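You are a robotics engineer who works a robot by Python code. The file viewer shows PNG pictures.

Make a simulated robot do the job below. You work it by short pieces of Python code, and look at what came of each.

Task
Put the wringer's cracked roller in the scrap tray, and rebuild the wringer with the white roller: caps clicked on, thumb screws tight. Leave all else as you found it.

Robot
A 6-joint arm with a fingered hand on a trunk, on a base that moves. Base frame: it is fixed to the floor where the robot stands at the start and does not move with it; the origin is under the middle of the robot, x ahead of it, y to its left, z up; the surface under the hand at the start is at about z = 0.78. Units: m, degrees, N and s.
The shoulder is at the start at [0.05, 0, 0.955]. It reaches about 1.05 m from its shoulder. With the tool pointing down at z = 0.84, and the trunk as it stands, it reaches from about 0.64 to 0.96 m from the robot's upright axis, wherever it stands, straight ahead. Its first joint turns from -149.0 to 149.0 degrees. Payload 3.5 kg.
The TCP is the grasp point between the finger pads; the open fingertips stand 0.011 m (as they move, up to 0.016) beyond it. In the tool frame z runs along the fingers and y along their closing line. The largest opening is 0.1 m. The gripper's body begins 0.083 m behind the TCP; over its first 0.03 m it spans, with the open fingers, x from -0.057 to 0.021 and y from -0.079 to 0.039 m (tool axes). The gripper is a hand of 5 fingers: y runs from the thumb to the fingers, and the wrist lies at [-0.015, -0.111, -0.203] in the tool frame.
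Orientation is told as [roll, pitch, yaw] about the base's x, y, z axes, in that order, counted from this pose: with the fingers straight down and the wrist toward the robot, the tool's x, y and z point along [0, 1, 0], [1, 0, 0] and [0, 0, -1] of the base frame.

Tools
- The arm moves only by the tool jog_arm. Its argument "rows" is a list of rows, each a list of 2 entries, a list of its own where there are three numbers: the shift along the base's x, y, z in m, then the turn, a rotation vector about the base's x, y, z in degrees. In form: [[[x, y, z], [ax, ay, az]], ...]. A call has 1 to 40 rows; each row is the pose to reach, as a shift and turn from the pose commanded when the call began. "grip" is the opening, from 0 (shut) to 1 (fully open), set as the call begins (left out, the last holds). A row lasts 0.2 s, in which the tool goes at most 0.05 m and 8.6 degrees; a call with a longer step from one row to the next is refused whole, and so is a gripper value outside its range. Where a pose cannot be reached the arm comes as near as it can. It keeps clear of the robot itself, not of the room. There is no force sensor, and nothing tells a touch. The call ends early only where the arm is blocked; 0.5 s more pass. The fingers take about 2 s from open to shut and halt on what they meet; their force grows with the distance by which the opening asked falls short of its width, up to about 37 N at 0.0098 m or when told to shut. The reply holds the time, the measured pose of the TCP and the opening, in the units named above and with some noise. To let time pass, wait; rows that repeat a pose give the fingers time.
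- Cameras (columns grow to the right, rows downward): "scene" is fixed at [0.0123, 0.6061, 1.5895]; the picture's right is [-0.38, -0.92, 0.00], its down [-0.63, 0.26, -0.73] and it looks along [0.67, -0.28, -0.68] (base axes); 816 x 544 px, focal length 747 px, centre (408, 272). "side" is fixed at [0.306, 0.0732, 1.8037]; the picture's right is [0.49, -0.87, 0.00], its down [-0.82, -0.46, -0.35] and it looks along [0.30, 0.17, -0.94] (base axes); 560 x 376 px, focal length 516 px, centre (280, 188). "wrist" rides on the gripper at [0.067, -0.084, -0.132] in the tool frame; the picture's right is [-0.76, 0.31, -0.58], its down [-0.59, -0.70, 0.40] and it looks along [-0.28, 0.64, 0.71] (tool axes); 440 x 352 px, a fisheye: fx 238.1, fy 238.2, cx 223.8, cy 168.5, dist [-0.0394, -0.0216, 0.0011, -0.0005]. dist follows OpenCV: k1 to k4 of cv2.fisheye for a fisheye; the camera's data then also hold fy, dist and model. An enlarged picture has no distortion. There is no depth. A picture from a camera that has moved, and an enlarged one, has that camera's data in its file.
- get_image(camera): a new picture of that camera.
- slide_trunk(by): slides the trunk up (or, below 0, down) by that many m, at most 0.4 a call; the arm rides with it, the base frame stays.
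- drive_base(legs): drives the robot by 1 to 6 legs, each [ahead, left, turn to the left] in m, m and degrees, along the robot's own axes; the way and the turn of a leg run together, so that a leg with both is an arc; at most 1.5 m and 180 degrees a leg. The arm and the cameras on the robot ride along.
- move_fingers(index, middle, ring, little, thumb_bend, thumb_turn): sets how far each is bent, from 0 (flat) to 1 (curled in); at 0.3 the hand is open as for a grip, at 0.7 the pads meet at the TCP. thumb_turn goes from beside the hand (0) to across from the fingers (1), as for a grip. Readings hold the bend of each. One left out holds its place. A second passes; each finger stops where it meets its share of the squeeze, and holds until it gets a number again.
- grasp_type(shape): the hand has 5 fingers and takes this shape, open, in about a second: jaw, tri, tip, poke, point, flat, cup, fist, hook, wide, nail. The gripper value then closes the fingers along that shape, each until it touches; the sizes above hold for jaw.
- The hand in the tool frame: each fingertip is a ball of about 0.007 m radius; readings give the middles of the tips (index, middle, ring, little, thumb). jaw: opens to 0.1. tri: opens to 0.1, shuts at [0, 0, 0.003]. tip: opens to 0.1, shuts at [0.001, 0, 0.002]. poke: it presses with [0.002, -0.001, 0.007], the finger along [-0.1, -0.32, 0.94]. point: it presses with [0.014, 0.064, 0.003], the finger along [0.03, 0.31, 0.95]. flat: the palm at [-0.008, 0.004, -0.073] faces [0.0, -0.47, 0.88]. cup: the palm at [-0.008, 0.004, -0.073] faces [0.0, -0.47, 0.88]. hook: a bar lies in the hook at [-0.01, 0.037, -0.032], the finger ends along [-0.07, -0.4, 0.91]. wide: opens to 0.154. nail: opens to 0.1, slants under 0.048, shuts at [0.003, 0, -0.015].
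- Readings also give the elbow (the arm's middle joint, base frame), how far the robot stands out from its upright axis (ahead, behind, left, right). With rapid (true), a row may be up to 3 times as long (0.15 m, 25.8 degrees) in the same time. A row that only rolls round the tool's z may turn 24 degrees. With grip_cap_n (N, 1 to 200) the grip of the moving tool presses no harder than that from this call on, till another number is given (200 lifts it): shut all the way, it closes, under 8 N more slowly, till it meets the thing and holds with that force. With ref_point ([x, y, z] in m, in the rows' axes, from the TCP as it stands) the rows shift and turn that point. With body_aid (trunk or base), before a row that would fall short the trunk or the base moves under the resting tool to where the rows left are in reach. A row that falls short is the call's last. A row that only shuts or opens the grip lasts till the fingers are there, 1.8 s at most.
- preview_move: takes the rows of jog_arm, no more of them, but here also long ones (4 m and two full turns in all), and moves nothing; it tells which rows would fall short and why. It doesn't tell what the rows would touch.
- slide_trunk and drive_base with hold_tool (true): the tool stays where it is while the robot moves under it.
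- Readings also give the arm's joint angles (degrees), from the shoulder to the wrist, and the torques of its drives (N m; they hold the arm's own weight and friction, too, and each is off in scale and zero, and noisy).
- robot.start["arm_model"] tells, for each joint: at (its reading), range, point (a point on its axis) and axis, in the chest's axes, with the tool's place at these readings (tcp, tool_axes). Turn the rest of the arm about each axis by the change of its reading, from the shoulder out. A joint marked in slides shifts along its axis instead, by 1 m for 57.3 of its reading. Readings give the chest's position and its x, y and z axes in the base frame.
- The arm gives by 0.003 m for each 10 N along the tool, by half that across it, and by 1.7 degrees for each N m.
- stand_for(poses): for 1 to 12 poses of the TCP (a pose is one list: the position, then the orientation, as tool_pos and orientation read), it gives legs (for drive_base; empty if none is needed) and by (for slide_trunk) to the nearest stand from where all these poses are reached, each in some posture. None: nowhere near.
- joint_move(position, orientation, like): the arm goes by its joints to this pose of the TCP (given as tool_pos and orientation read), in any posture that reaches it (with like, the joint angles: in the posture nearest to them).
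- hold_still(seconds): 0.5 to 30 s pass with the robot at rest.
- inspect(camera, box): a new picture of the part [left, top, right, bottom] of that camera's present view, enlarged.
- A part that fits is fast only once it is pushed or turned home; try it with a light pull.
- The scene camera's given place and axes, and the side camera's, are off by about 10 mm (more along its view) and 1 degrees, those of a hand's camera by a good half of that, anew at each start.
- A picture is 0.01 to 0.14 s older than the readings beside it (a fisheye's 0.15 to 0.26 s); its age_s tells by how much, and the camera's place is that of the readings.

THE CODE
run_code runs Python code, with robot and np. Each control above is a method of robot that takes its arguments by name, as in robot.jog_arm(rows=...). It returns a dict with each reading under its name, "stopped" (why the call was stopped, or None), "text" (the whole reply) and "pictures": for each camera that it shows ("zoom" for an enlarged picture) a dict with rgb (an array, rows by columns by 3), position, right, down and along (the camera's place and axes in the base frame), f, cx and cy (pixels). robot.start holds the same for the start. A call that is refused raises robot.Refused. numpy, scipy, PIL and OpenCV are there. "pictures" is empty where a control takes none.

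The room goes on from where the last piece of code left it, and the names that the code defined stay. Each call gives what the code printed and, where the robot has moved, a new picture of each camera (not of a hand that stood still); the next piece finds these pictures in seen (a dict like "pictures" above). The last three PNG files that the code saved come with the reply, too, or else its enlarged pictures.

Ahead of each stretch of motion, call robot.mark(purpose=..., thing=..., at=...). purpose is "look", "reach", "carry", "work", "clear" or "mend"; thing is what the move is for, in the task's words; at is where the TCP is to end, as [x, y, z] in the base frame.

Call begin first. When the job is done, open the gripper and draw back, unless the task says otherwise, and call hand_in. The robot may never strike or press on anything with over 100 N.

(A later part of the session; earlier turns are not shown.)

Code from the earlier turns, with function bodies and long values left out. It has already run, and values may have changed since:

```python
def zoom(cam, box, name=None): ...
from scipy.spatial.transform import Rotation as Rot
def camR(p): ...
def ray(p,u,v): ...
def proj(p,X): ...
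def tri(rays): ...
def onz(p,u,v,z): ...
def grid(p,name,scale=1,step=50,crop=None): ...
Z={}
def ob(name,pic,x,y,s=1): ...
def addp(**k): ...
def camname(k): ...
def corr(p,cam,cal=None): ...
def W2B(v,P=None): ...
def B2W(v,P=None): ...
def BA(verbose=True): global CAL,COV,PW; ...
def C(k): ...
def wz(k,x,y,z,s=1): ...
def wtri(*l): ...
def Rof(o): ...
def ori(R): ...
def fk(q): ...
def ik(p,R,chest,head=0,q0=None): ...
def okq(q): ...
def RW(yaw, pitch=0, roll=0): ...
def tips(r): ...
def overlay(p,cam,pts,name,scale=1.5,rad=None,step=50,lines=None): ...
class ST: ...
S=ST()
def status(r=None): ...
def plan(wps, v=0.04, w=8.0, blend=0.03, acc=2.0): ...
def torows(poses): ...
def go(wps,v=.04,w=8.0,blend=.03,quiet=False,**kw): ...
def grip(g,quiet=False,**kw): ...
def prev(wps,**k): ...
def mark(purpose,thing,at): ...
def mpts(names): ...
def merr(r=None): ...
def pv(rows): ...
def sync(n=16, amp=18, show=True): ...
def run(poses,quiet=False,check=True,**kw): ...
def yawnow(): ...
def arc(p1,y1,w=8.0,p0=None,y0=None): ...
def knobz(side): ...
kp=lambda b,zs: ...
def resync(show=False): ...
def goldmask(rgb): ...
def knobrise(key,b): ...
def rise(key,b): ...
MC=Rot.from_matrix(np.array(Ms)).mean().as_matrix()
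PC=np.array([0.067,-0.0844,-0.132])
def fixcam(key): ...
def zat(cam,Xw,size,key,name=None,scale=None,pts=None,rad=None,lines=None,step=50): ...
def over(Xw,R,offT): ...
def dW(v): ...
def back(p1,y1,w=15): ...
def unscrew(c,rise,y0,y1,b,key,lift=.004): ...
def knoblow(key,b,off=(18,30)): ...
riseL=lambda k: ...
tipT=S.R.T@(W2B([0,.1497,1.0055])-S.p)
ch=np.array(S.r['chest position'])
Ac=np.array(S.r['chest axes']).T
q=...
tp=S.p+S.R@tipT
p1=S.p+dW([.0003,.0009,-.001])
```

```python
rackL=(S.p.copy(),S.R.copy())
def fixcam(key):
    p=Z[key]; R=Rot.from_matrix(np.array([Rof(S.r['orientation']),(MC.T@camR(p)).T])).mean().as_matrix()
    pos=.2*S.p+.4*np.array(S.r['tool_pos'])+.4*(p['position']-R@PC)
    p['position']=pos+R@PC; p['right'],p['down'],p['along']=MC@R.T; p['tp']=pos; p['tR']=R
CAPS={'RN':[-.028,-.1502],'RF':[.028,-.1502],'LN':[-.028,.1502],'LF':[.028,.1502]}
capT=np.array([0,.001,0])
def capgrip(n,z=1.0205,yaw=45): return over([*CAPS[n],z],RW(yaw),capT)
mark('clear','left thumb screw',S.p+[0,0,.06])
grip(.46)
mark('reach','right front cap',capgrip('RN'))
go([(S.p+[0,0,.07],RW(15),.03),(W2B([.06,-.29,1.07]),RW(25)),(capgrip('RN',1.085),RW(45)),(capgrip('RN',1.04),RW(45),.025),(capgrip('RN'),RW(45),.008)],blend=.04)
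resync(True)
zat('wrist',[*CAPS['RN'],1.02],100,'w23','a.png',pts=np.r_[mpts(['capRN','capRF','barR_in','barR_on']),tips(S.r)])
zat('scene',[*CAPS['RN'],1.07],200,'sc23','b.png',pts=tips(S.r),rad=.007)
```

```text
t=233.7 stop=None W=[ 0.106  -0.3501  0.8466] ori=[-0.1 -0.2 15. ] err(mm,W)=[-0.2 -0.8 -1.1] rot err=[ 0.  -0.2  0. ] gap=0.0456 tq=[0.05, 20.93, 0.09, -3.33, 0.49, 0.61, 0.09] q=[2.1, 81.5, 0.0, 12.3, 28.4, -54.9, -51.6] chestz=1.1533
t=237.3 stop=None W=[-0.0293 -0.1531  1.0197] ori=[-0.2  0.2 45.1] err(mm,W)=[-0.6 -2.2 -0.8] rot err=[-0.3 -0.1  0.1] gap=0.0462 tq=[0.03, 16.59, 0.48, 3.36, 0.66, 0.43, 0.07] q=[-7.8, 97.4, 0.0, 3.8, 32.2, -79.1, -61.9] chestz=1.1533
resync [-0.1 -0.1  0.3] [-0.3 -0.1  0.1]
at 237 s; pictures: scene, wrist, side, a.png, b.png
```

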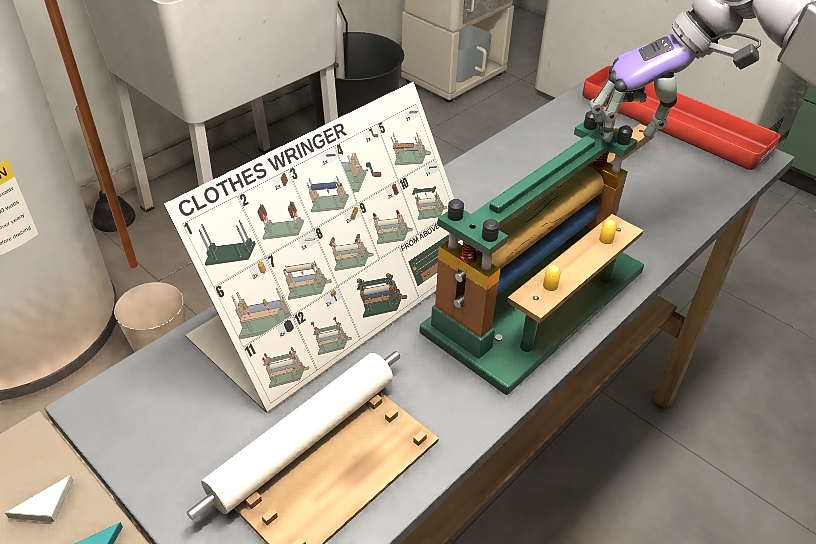

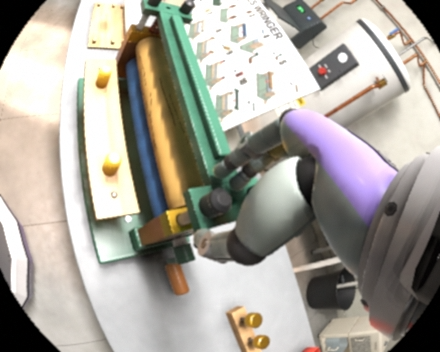

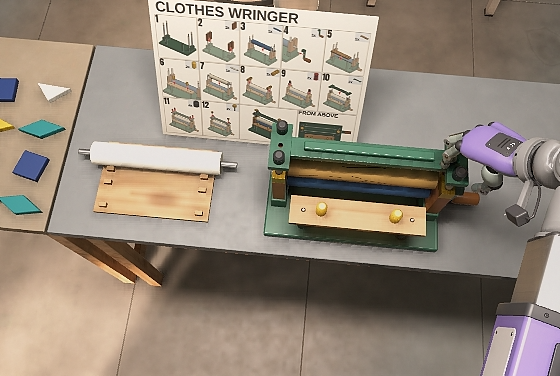

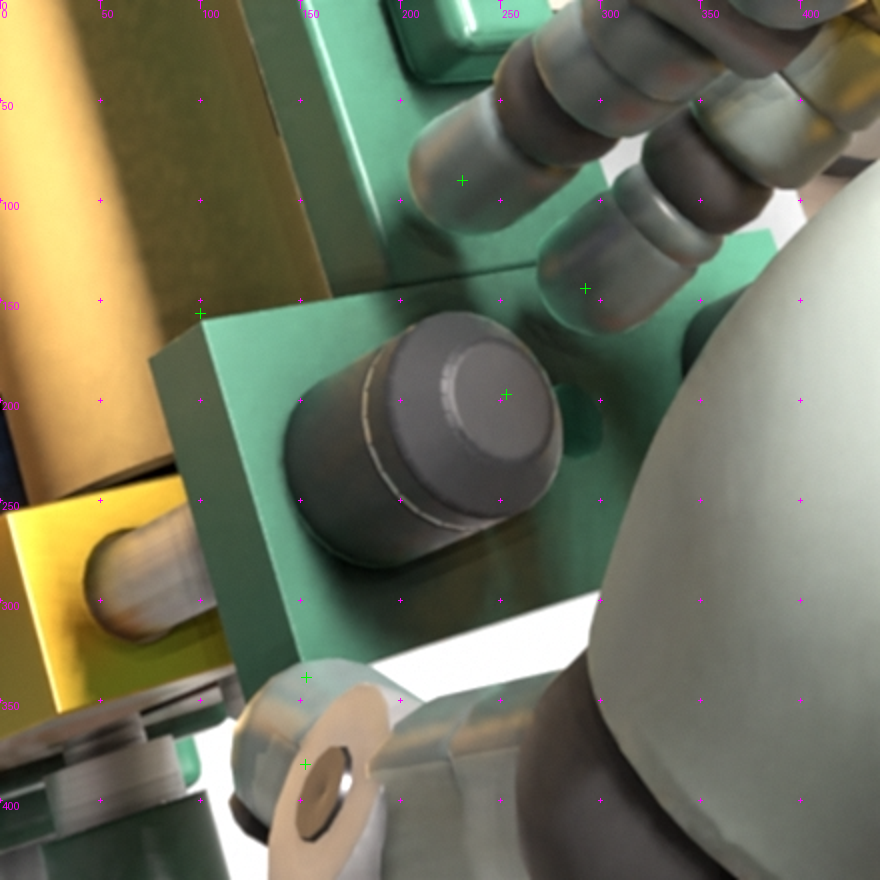

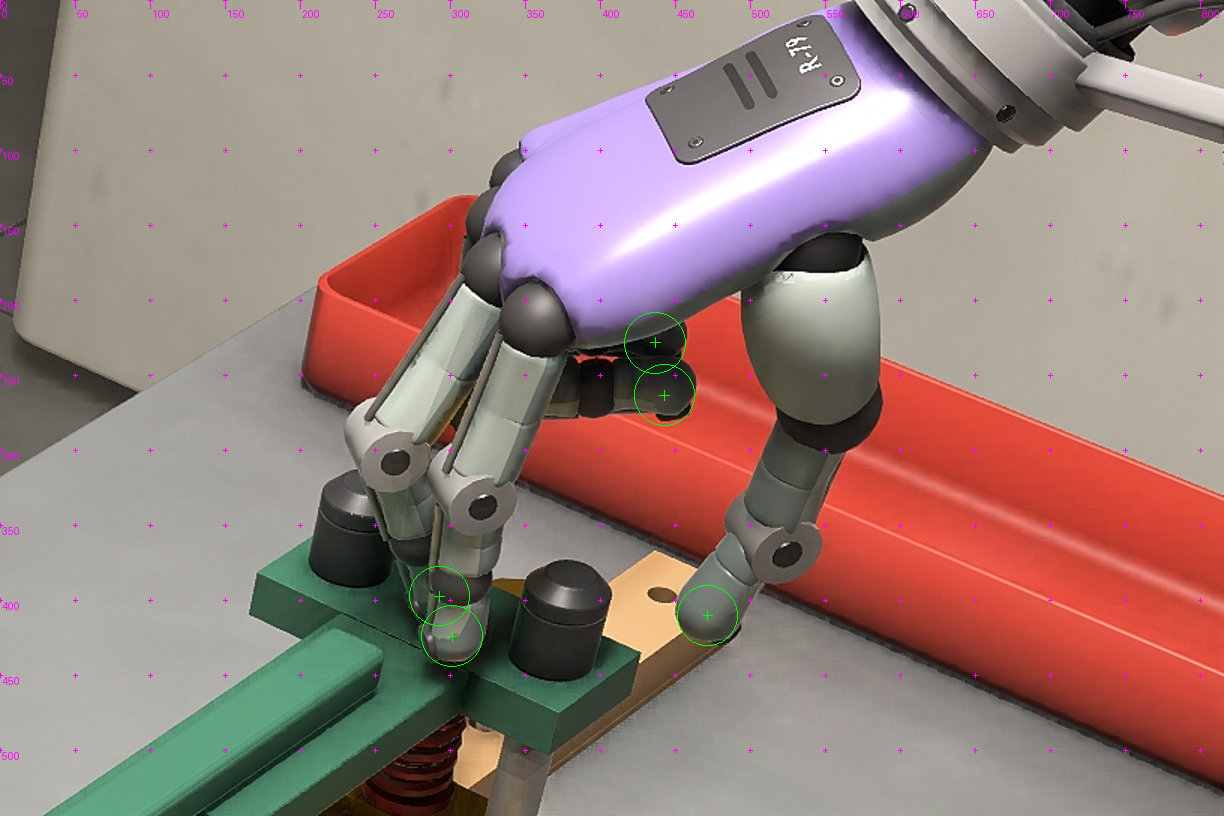

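```python
def relW(key,u,v,zw,s=2):
    # point seen at (u,v) on the level zw, relative to the TCP of that picture, in W axes
    return wz(key,u,v,zw,s)-B2W(Z[key]['tp'])
d=relW('w23',500,398,PW['zc']); want=B2W(S.R@capT)-B2W([0,0,0]); print(d,want)
c=(d-want)*[1,1,0]+[0,0,.0008]
mark('work','right front cap',S.p+[0,0,.04])
run([(S.p+dW(c),RW(45))]*3,grip=0.05)
grip(0.0)
print(S.r['fingertips'])
capG={'RN':(S.p.copy(),np.array(S.r['tool_pos']))}
zat('wrist',[*CAPS['RN'],1.02],100,'w24','a.png',pts=mpts(['capRN','capRF','barR_in','barR_on']))
go([(S.p+[0,0,.008],S.R,.003)])
zat('scene',[*CAPS['RN'],1.03],136,'sc24','b.png',pts=mpts(['capRN','capRF','barR_in','barR_on']))
```

```text
[-0.0001  0.0026  0.0079] [ 0.0007  0.0007 -0.    ]
t=238.4 stop=None W=[-0.0292 -0.1494  1.0204] ori=[-0.2 -0.4 44.6] err(mm,W)=[ 0.4 -0.3 -1.2] rot err=[ 0.3 -0.3 -0.4] gap=0.016 tq=[-0.47, 15.82, 0.32, 2.55, 0.54, 0.4, 0.06] q=[-8.0, 97.5, 0.0, 3.7, 32.3, -78.5, -61.3] chestz=1.1533
t=239.1 stop=None W=[-0.0297 -0.1514  1.021 ] ori=[-0.2 -0.3 44.6] err(mm,W)=[-0.1 -2.2 -0.6] rot err=[ 0.2 -0.3 -0.4] gap=0.0099 tq=[-3.24, 17.55, 0.25, 1.77, 1.97, 0.08, 0.14] q=[-7.9, 97.4, 0.0, 3.7, 32.3, -78.5, -61.4] chestz=1.1533
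[[0.0109, 0.0101, 0.0034], [-0.0107, 0.012, 0.0037], [-0.0232, -0.0194, -0.0477], [-0.0319, -0.0181, -0.0579], [0.0019, -0.0104, 0.0023]]
t=240.2 stop=None W=[-0.0294 -0.151   1.0299] ori=[-0.2 -0.3 44.6] err(mm,W)=[ 0.2 -1.8  0.3] rot err=[ 0.2 -0.3 -0.4] gap=0.0043 tq=[-2.29, 16.86, 0.02, 3.61, 1.3, 0.3, 0.14] q=[-8.0, 98.3, 0.0, 3.7, 32.1, -79.2, -60.8] chestz=1.1534
at 240 s; pictures: scene, wrist, side, a.png, b.png
```

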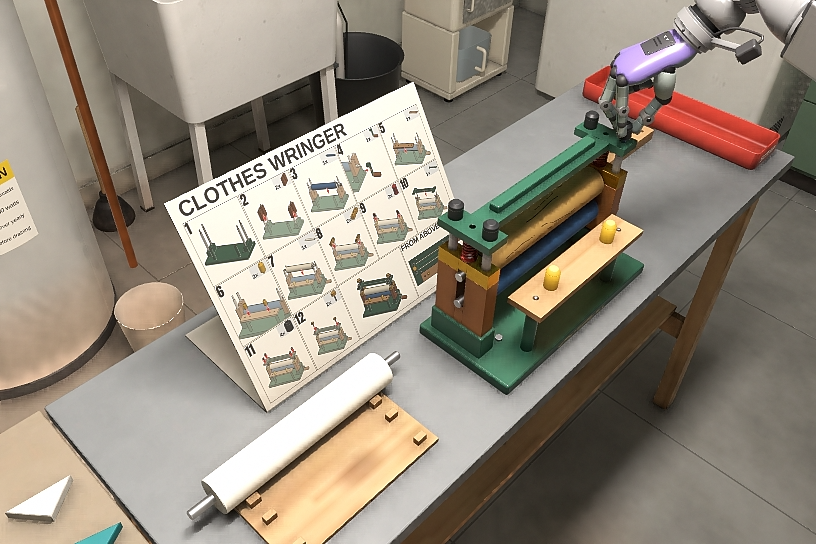

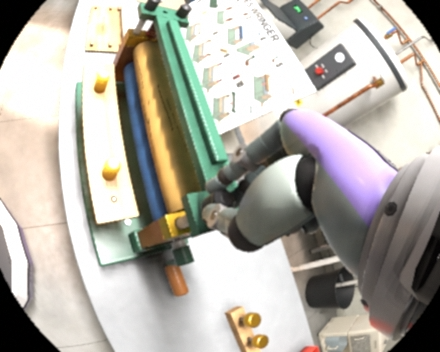

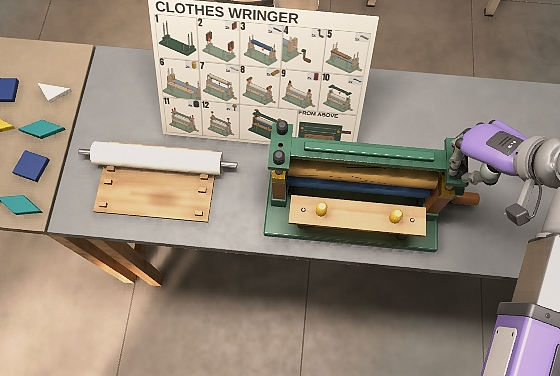

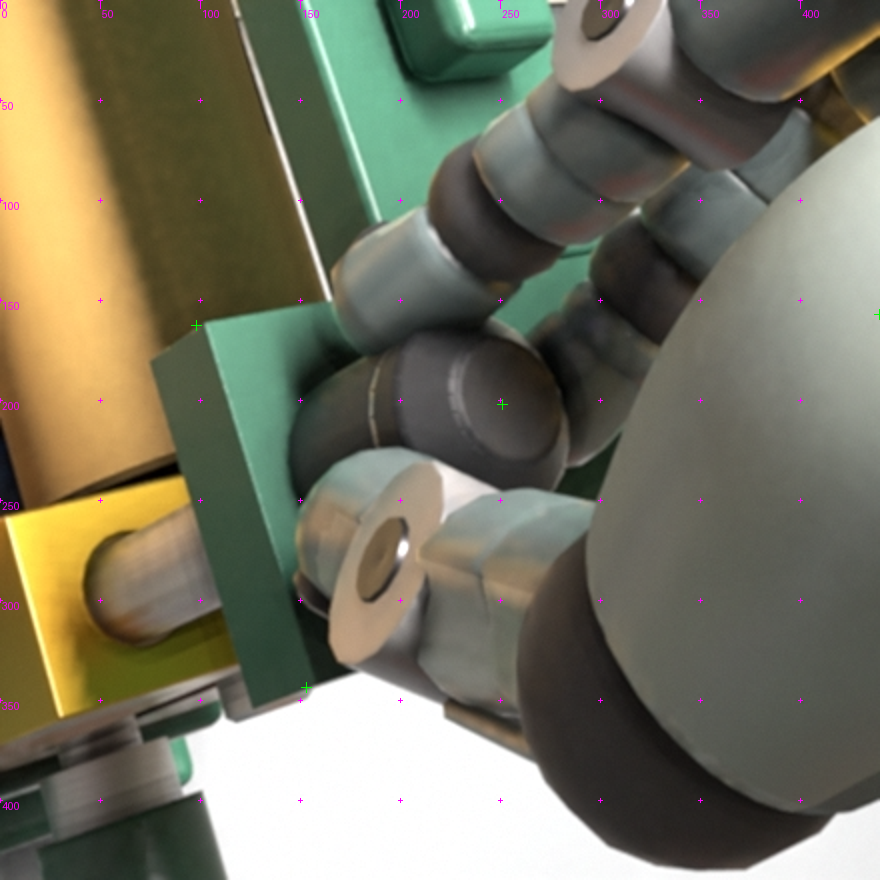

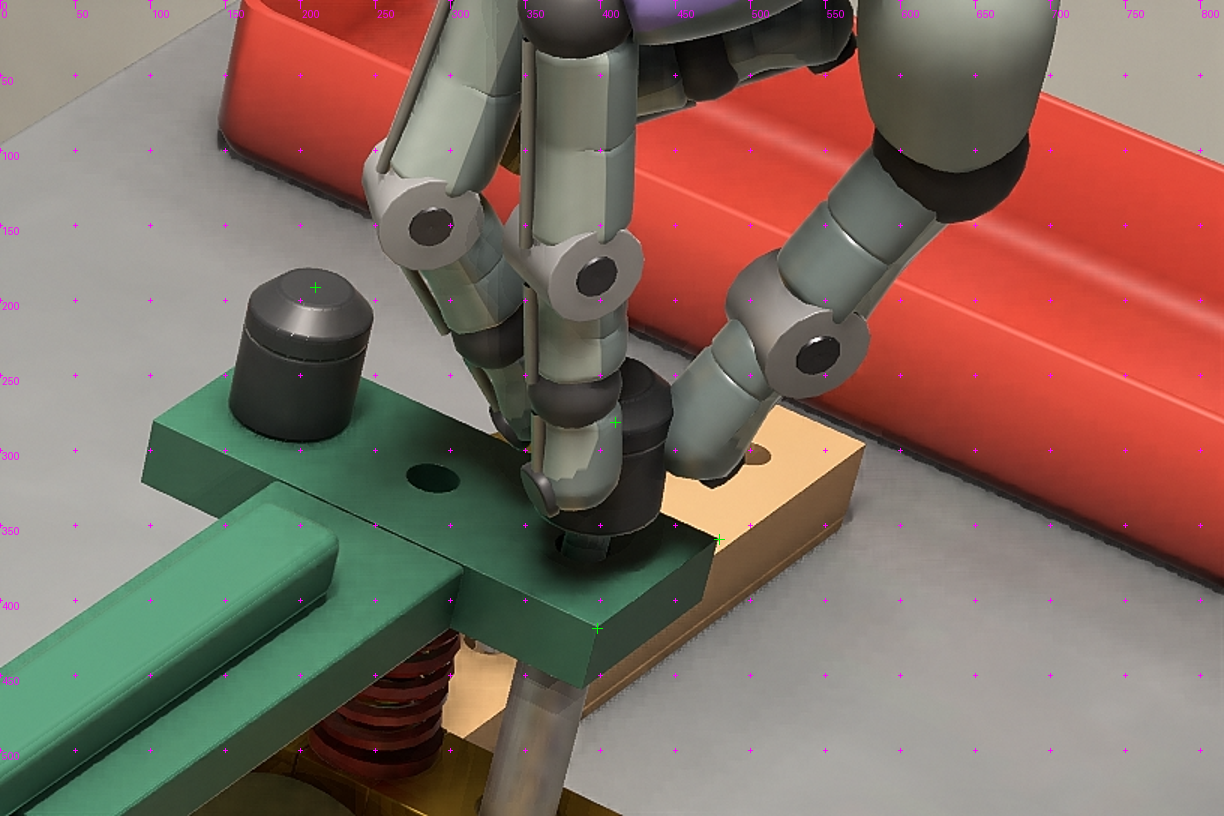

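```python
print(S.r['fingertips'],S.r['bend'])
grip(0.0,grip_cap_n=10)
print(S.r['fingertips'],S.r['bend'])
zat('wrist',[*CAPS['RN'],1.03],100,'w25','a.png',pts=tips(S.r))
zat('scene',[*CAPS['RN'],1.03],136,'sc25','b.png',pts=tips(S.r),rad=.007)
```

```text
[[0.0105, 0.0103, 0.0027], [-0.0109, 0.0119, 0.0043], [-0.0231, -0.0193, -0.0559], [-0.0311, -0.0173, -0.0621], [0.001, -0.01, 0.0023]] [0.67, 0.66, 1.0, 1.0, 0.66, 1.0]
t=240.8 stop=None W=[-0.0298 -0.1493  1.0291] ori=[-0.1 -0.3 44.6] err(mm,W)=[-0.2 -0.1 -0.5] rot err=[ 0.2 -0.2 -0.4] gap=0.0092 tq=[-0.63, 15.8, 0.26, 3.53, 0.73, 0.5, 0.07] q=[-8.1, 98.3, 0.0, 3.7, 32.2, -79.2, -60.7] chestz=1.1533
[[0.0083, 0.0068, 0.0019], [-0.0073, 0.0157, 0.0048], [-0.0228, -0.0192, -0.0555], [-0.0311, -0.0173, -0.0621], [-0.0076, -0.0108, 0.0012]] [0.7, 0.62, 1.0, 1.0, 0.66, 1.0]
at 241 s; pictures: scene, wrist, side, a.png, b.png
```

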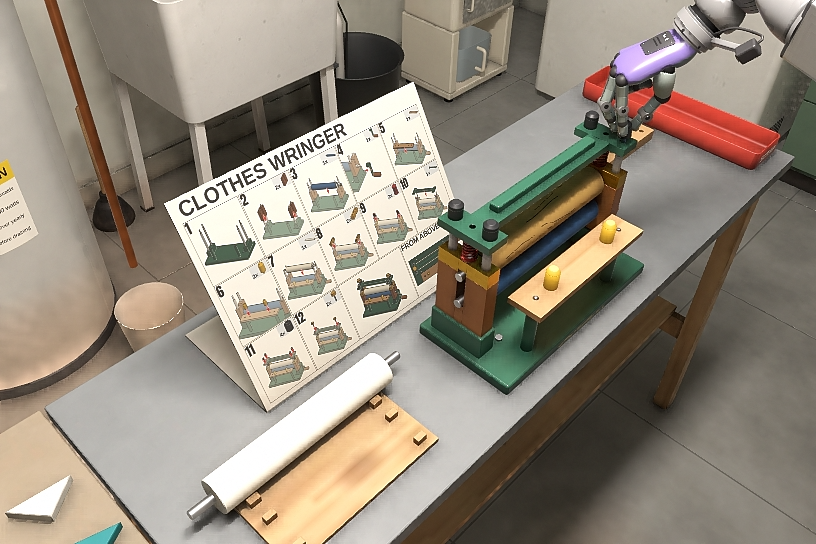

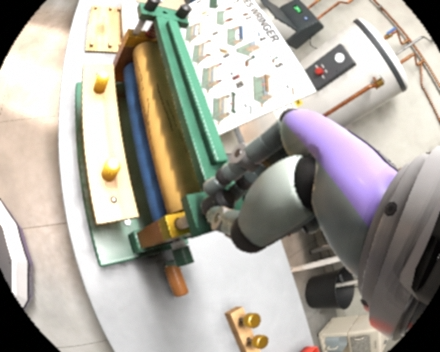

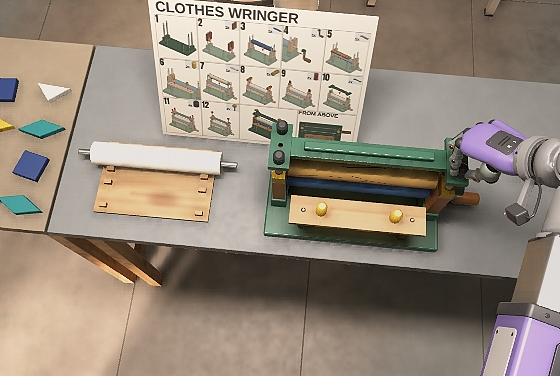

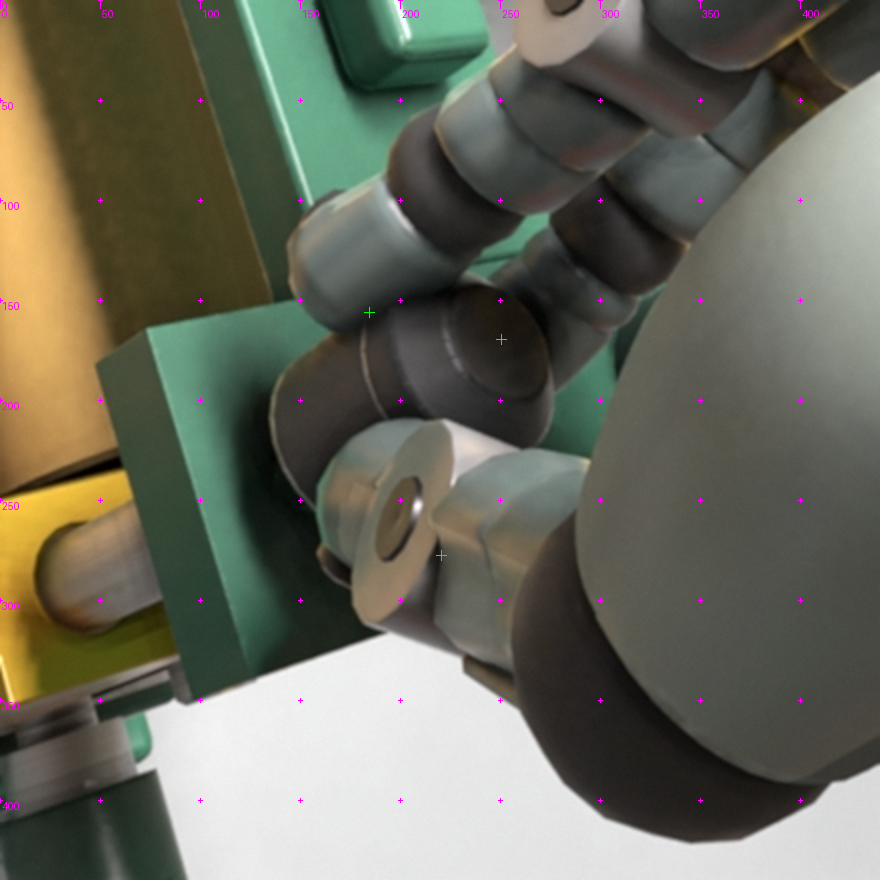

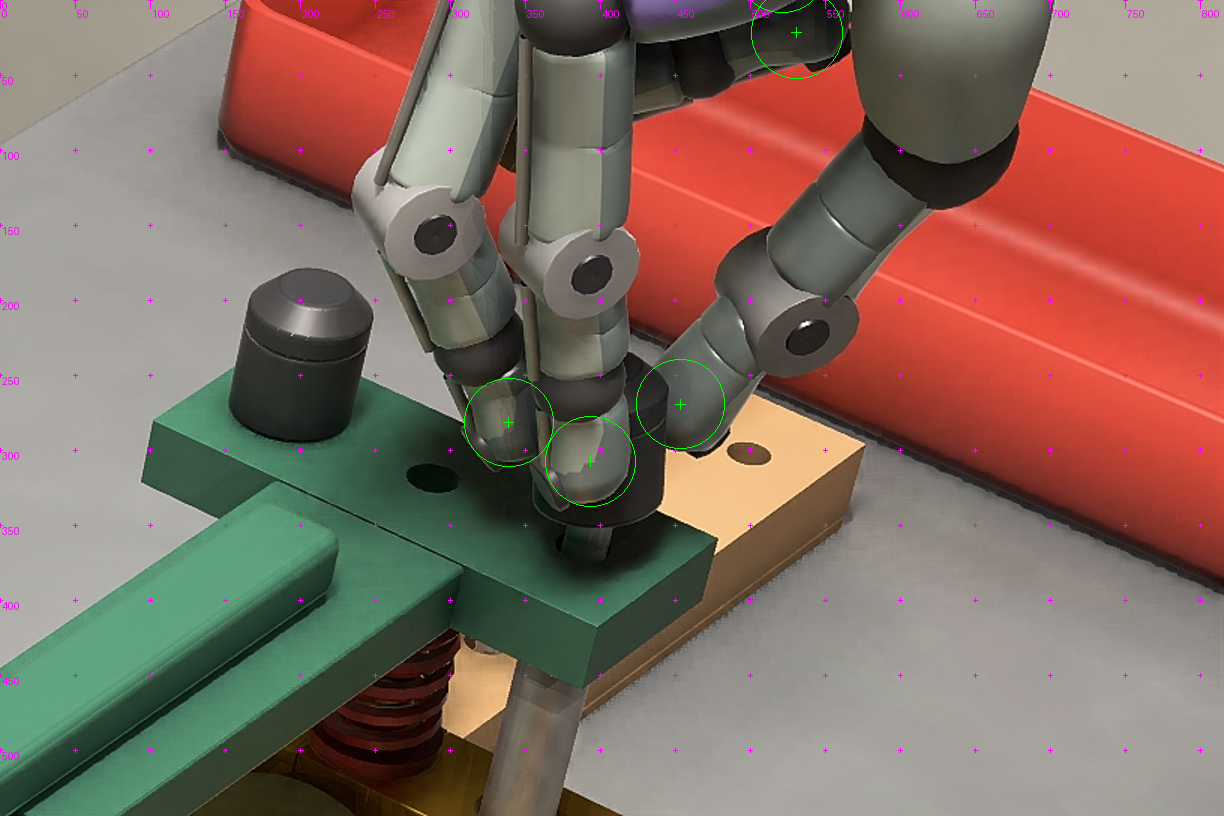

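```python
S.r=robot.hold_still(seconds=1.0); status()
print(S.r['fingertips'],S.r['bend'])
zat('wrist',[*CAPS['RN'],1.03],100,'w26','a.png',pts=tips(S.r))
zat('scene',[*CAPS['RN'],1.03],136,'sc26','b.png',pts=tips(S.r),rad=.007)
zat('side',[*CAPS['RN'],1.03],93,'si26','c.png',pts=tips(S.r),rad=.007)
```

```text
t=241.8 stop=None W=[-0.0298 -0.1505  1.0291] ori=[-0.2 -0.4 44.6] err(mm,W)=[-0.2 -1.3 -0.5] rot err=[ 0.3 -0.3 -0.4] gap=0.013 tq=[-0.79, 16.19, -0.07, 1.25, 0.85, 0.1, 0.17] q=[-8.0, 98.3, 0.0, 3.7, 32.2, -79.2, -60.8] chestz=1.1533
[[0.0077, 0.0101, 0.0035], [-0.0106, 0.0129, 0.0043], [-0.0228, -0.0192, -0.0555], [-0.0311, -0.0173, -0.0621], [-0.0005, -0.0132, 0.0029]] [0.68, 0.65, 1.0, 1.0, 0.66, 1.0]
at 242 s; pictures: scene, wrist, side, a.png, b.png, c.png
```

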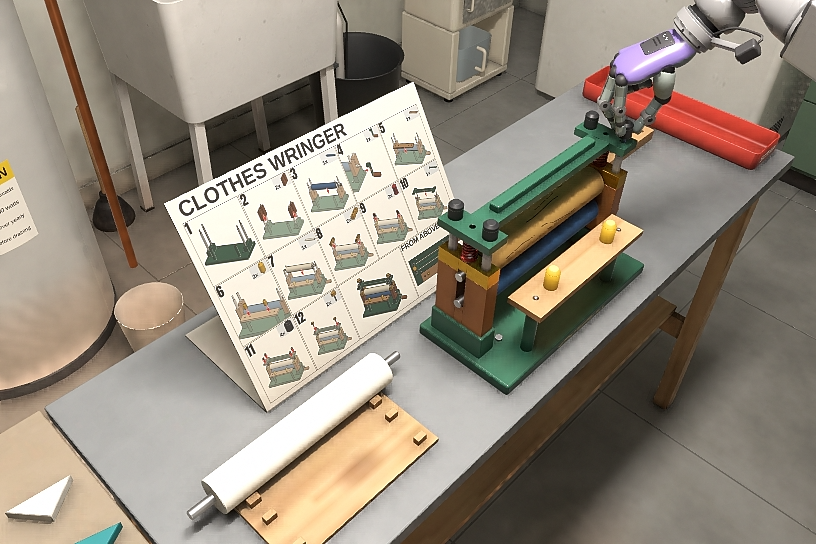

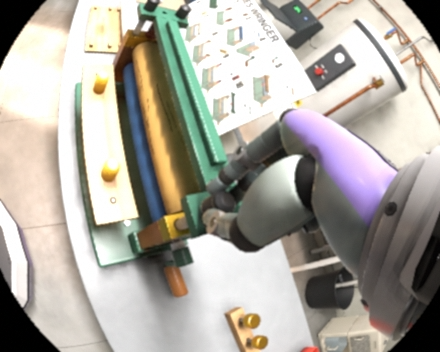

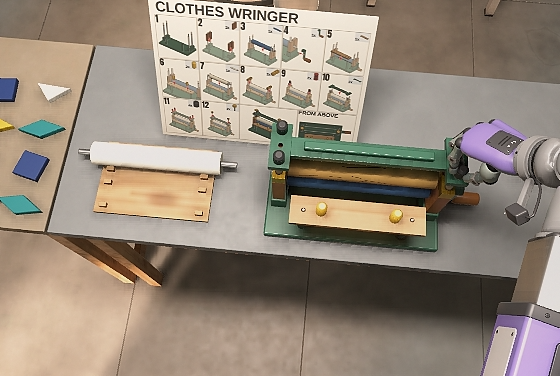

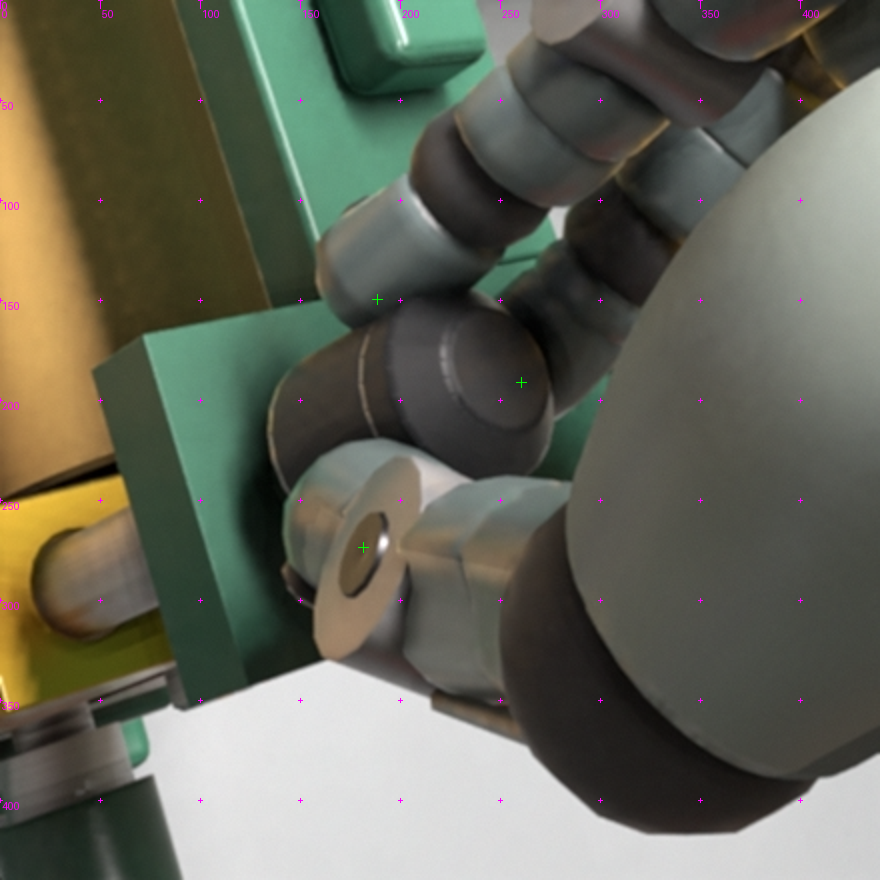

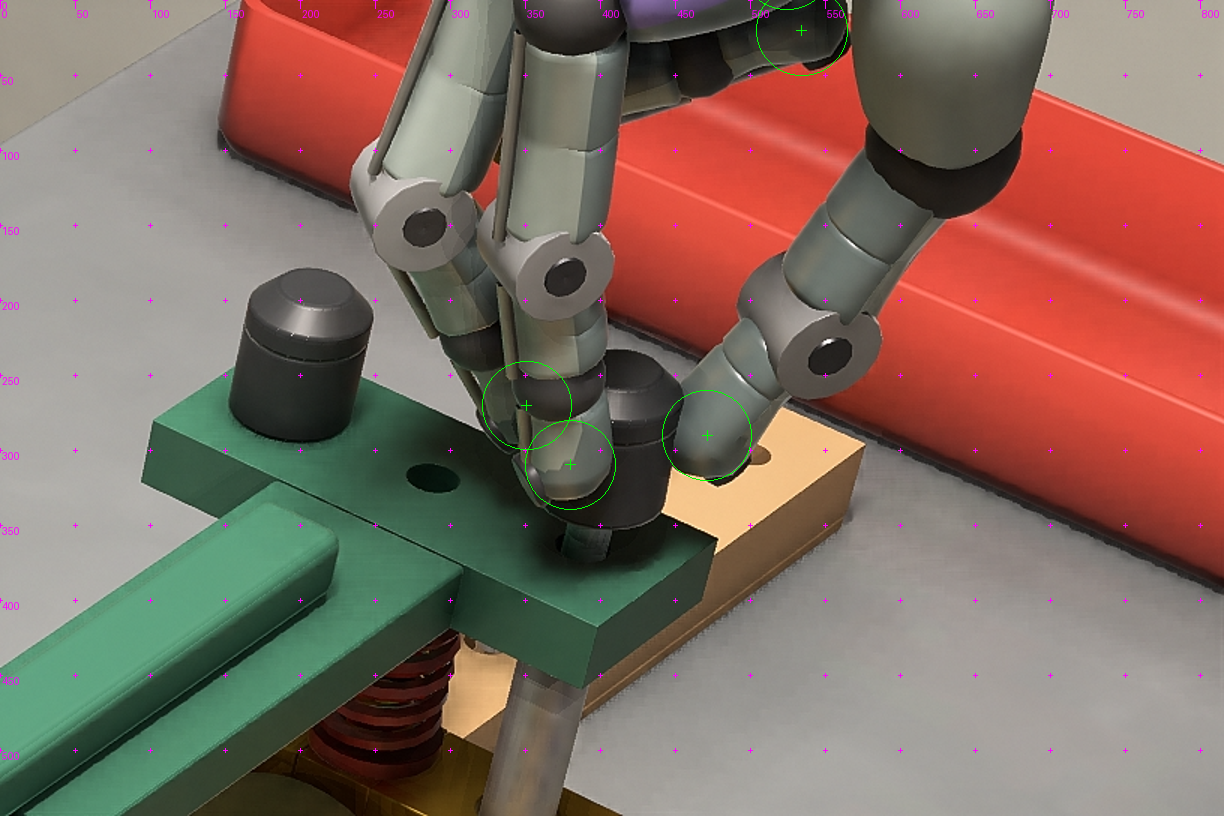

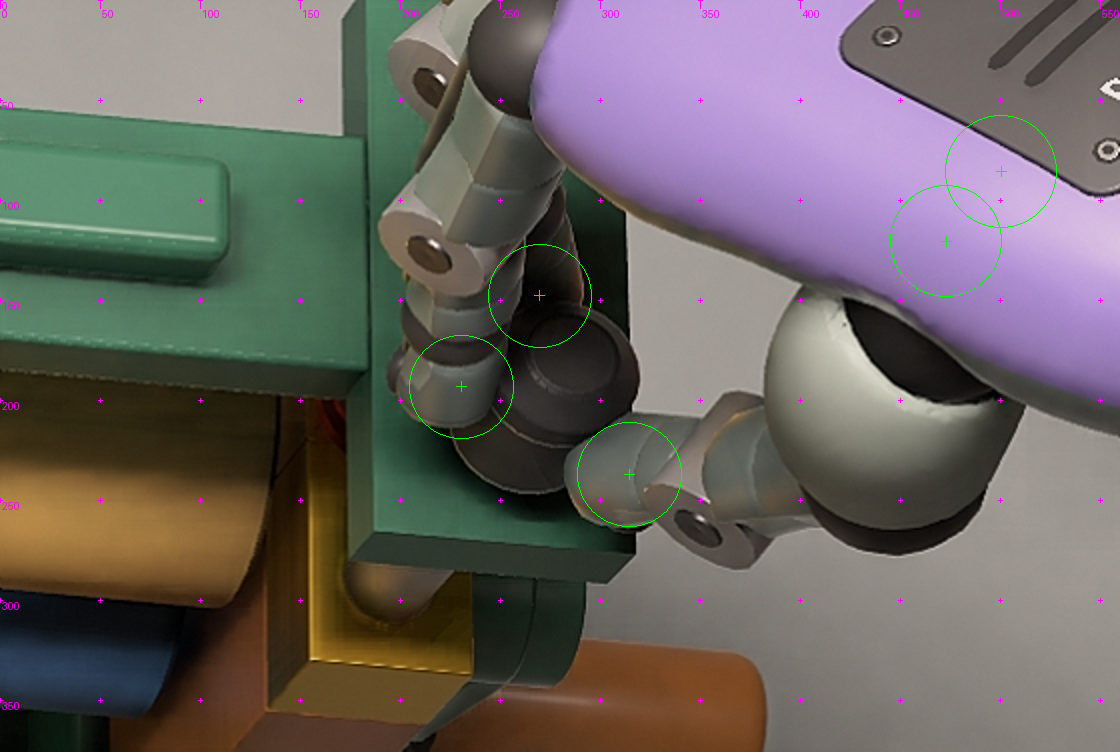

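```python
ZT=.7835
SPOT={'RN':[.01,-.455],'RF':[.01,-.40],'LN':[.01,-.345],'LF':[.01,-.29]}
YB=15
def cap_to_bench(n,hb=.0157):
    R=RW(YB); tgt=over([*SPOT[n],ZT+hb+.0008],R,capT)
    mark('carry',NAME[n],tgt)
    p=B2W(S.p); up=W2B([p[0],p[1],1.07])
    w=[(S.p+[0,0,.014],S.R,.008),(up,S.R,.03),(W2B([.0,min(-.27,SPOT[n][1]+.08),1.07]),RW(25)),(tgt+[0,0,.12],R),(tgt+[0,0,.012],R,.035),(tgt,R,.005)]
    go(w,v=.048,blend=.05)
NAME={'RN':'right front cap','RF':'right rear cap','LN':'left front cap','LF':'left rear cap'}
resync(True)
cap_to_bench('RN')
zat('wrist',[*SPOT['RN'],.80],100,'w27','a.png',pts=[W2B([*SPOT['RN'],ZT+z]) for z in (0,.0234)])
zat('scene',[*SPOT['RN'],.80],136,'sc27','b.png',pts=[W2B([*SPOT['RN'],ZT+z]) for z in (0,.0234)])
```

```text
resync [-0.   0.1 -0.3] [ 0.3 -0.3 -0.4]
t=245.6 stop=None W=[ 0.0079 -0.456   0.8014] ori=[ 0.2  0.2 15.4] err(mm,W)=[-1.1 -0.8  1.4] rot err=[0.  0.3 0.4] gap=0.0122 tq=[0.3, 20.27, 1.04, -6.11, 0.62, 0.42, 0.0] q=[14.2, 77.3, 0.0, 11.4, 34.4, -58.3, -66.5] chestz=1.1533
at 246 s; pictures: scene, wrist, side, a.png, b.png
```

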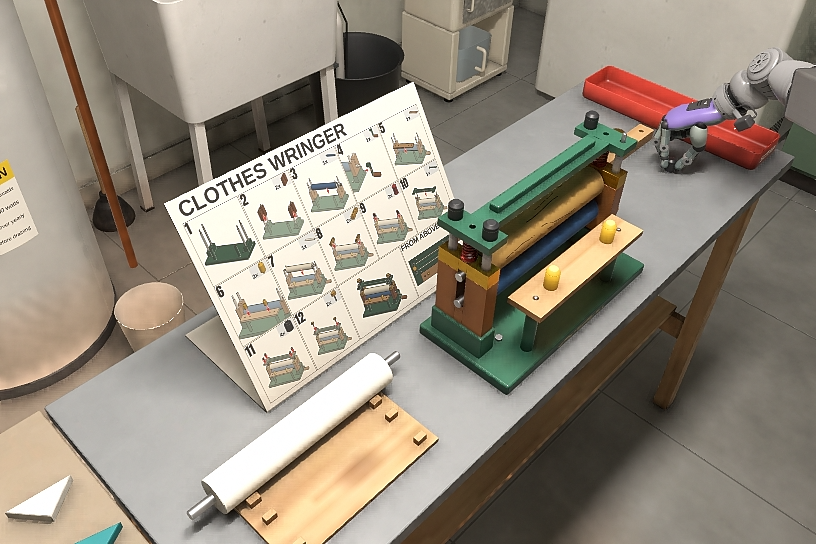

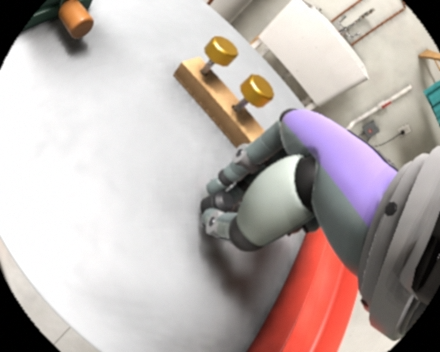

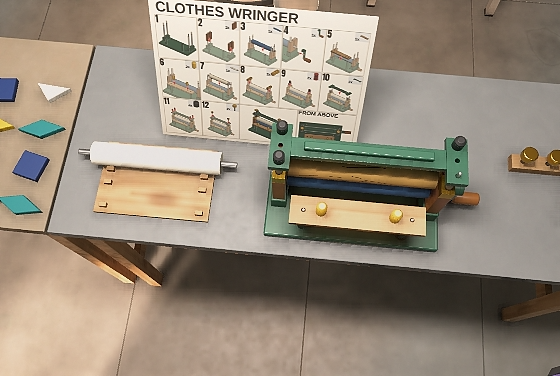

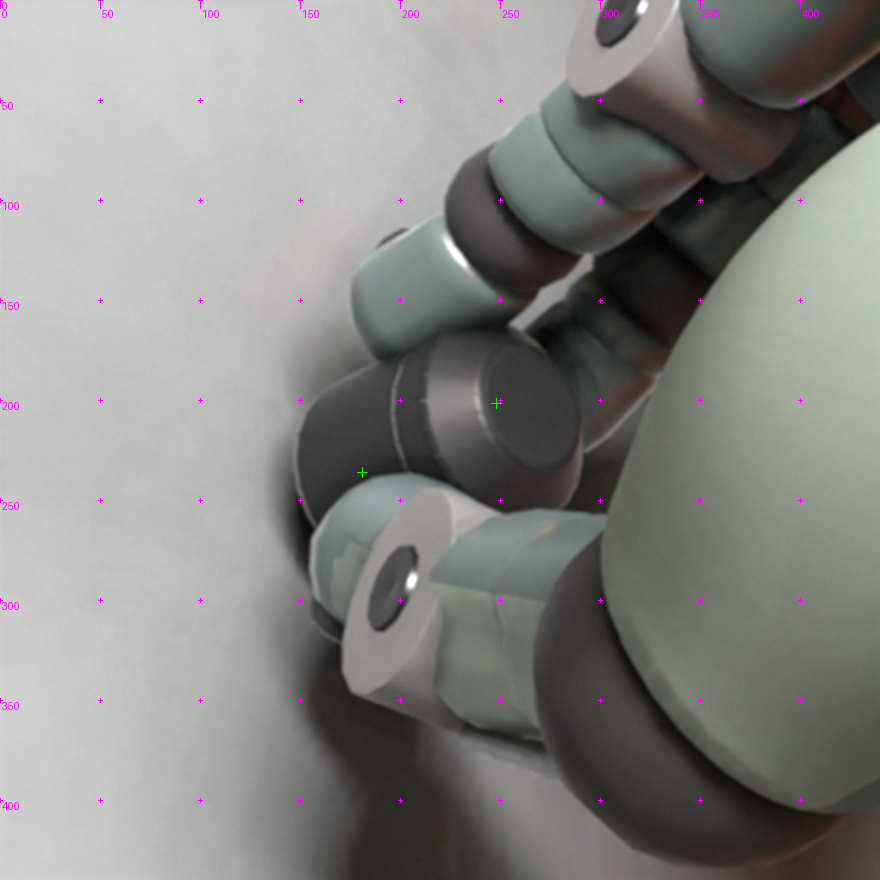

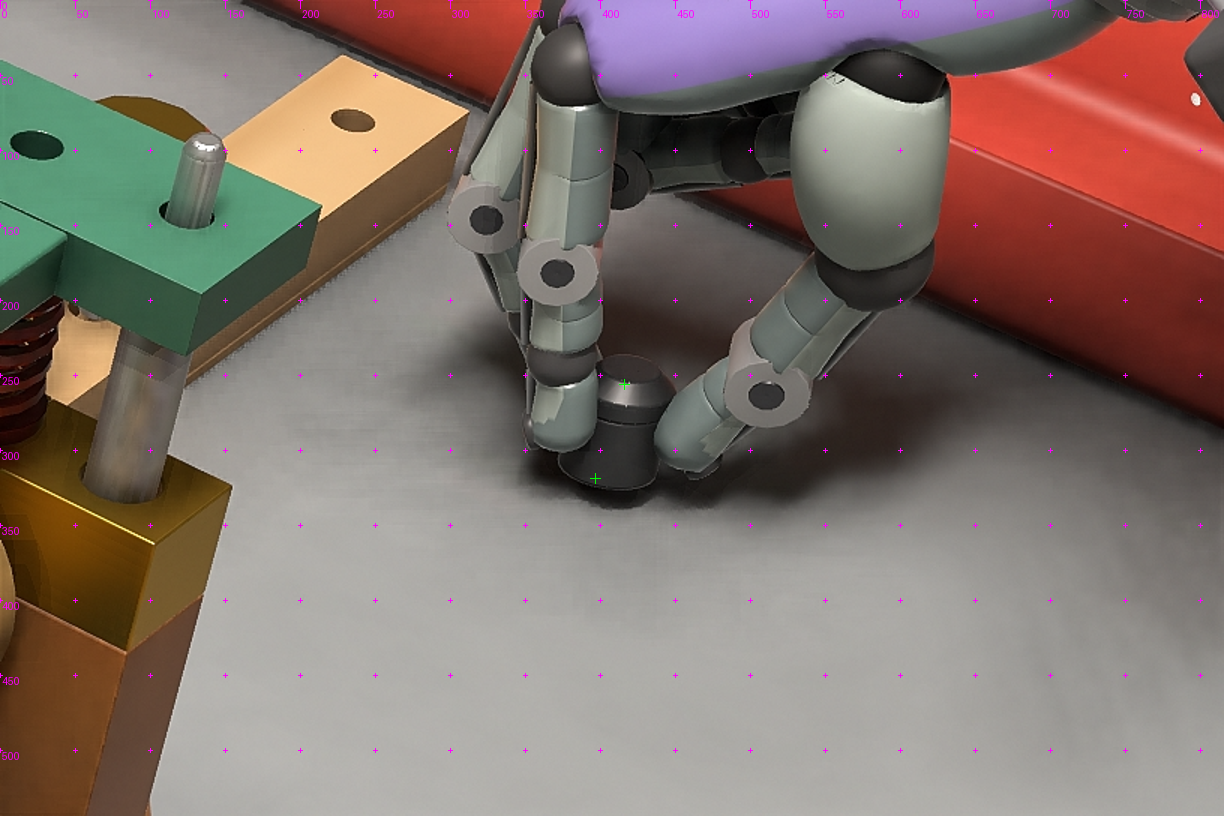

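```python
go([(S.p+[0,0,-.003],S.R,.003)])
capB={'RN':(S.p.copy(),np.array(S.r['tool_pos']))}
mark('clear',NAME['RN'],S.p+[0,0,.05])
grip(.40)
zat('scene',[*SPOT['RN'],.80],136,'sc28','c.png',pts=[W2B([*SPOT['RN'],ZT+z]) for z in (0,.0234)])
zat('wrist',[*SPOT['RN'],.80],100,'wB_RN',None)
def to_cap(n):
    mark('reach',NAME[n],capgrip(n)); p=B2W(S.p)
    go([(S.p+[0,0,.08],S.R,.03),(W2B([.0,min(-.27,p[1]+.08),1.075]),RW(25)),(capgrip(n,1.075),RW(45)),(capgrip(n,1.036),RW(45),.025),(capgrip(n,1.0212),RW(45),.006)],v=.048,blend=.04,grip=.42)
    resync()
    zat('wrist',[*CAPS[n],1.02],100,'wG_'+n,'a.png',pts=mpts(['cap'+n]))
to_cap('RF')
```

```text
t=246.5 stop=None W=[ 0.0084 -0.4556  0.7995] ori=[ 0.1  0.2 15.4] err(mm,W)=[-0.6 -0.3  2.5] rot err=[-0.   0.2  0.4] gap=0.0122 tq=[-0.42, 20.11, 0.79, -6.13, 0.58, 0.38, 0.13] q=[14.1, 77.1, 0.0, 11.4, 34.5, -58.0, -66.6] chestz=1.1533
t=248.3 stop=None W=[ 0.0084 -0.4557  0.7996] ori=[ 0.1  0.2 15.4] err(mm,W)=[-0.7 -0.4  2.6] rot err=[-0.   0.2  0.4] gap=0.0395 tq=[-0.32, 19.92, 0.05, -5.87, 0.57, 0.37, 0.1] q=[14.1, 77.2, 0.0, 11.4, 34.5, -58.0, -66.5] chestz=1.1533
t=252.1 stop=None W=[ 0.0266 -0.1519  1.0205] ori=[ 0.2  0.3 45.5] err(mm,W)=[-0.7 -1.  -0.7] rot err=[-0.2  0.3  0.5] gap=0.0408 tq=[-0.29, 18.69, 0.1, 2.84, 0.69, 0.42, 0.15] q=[-9.3, 96.9, 0.0, 7.0, 31.9, -78.2, -61.0] chestz=1.1533
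at 252 s; pictures: scene, wrist, side, c.png, a.png
```

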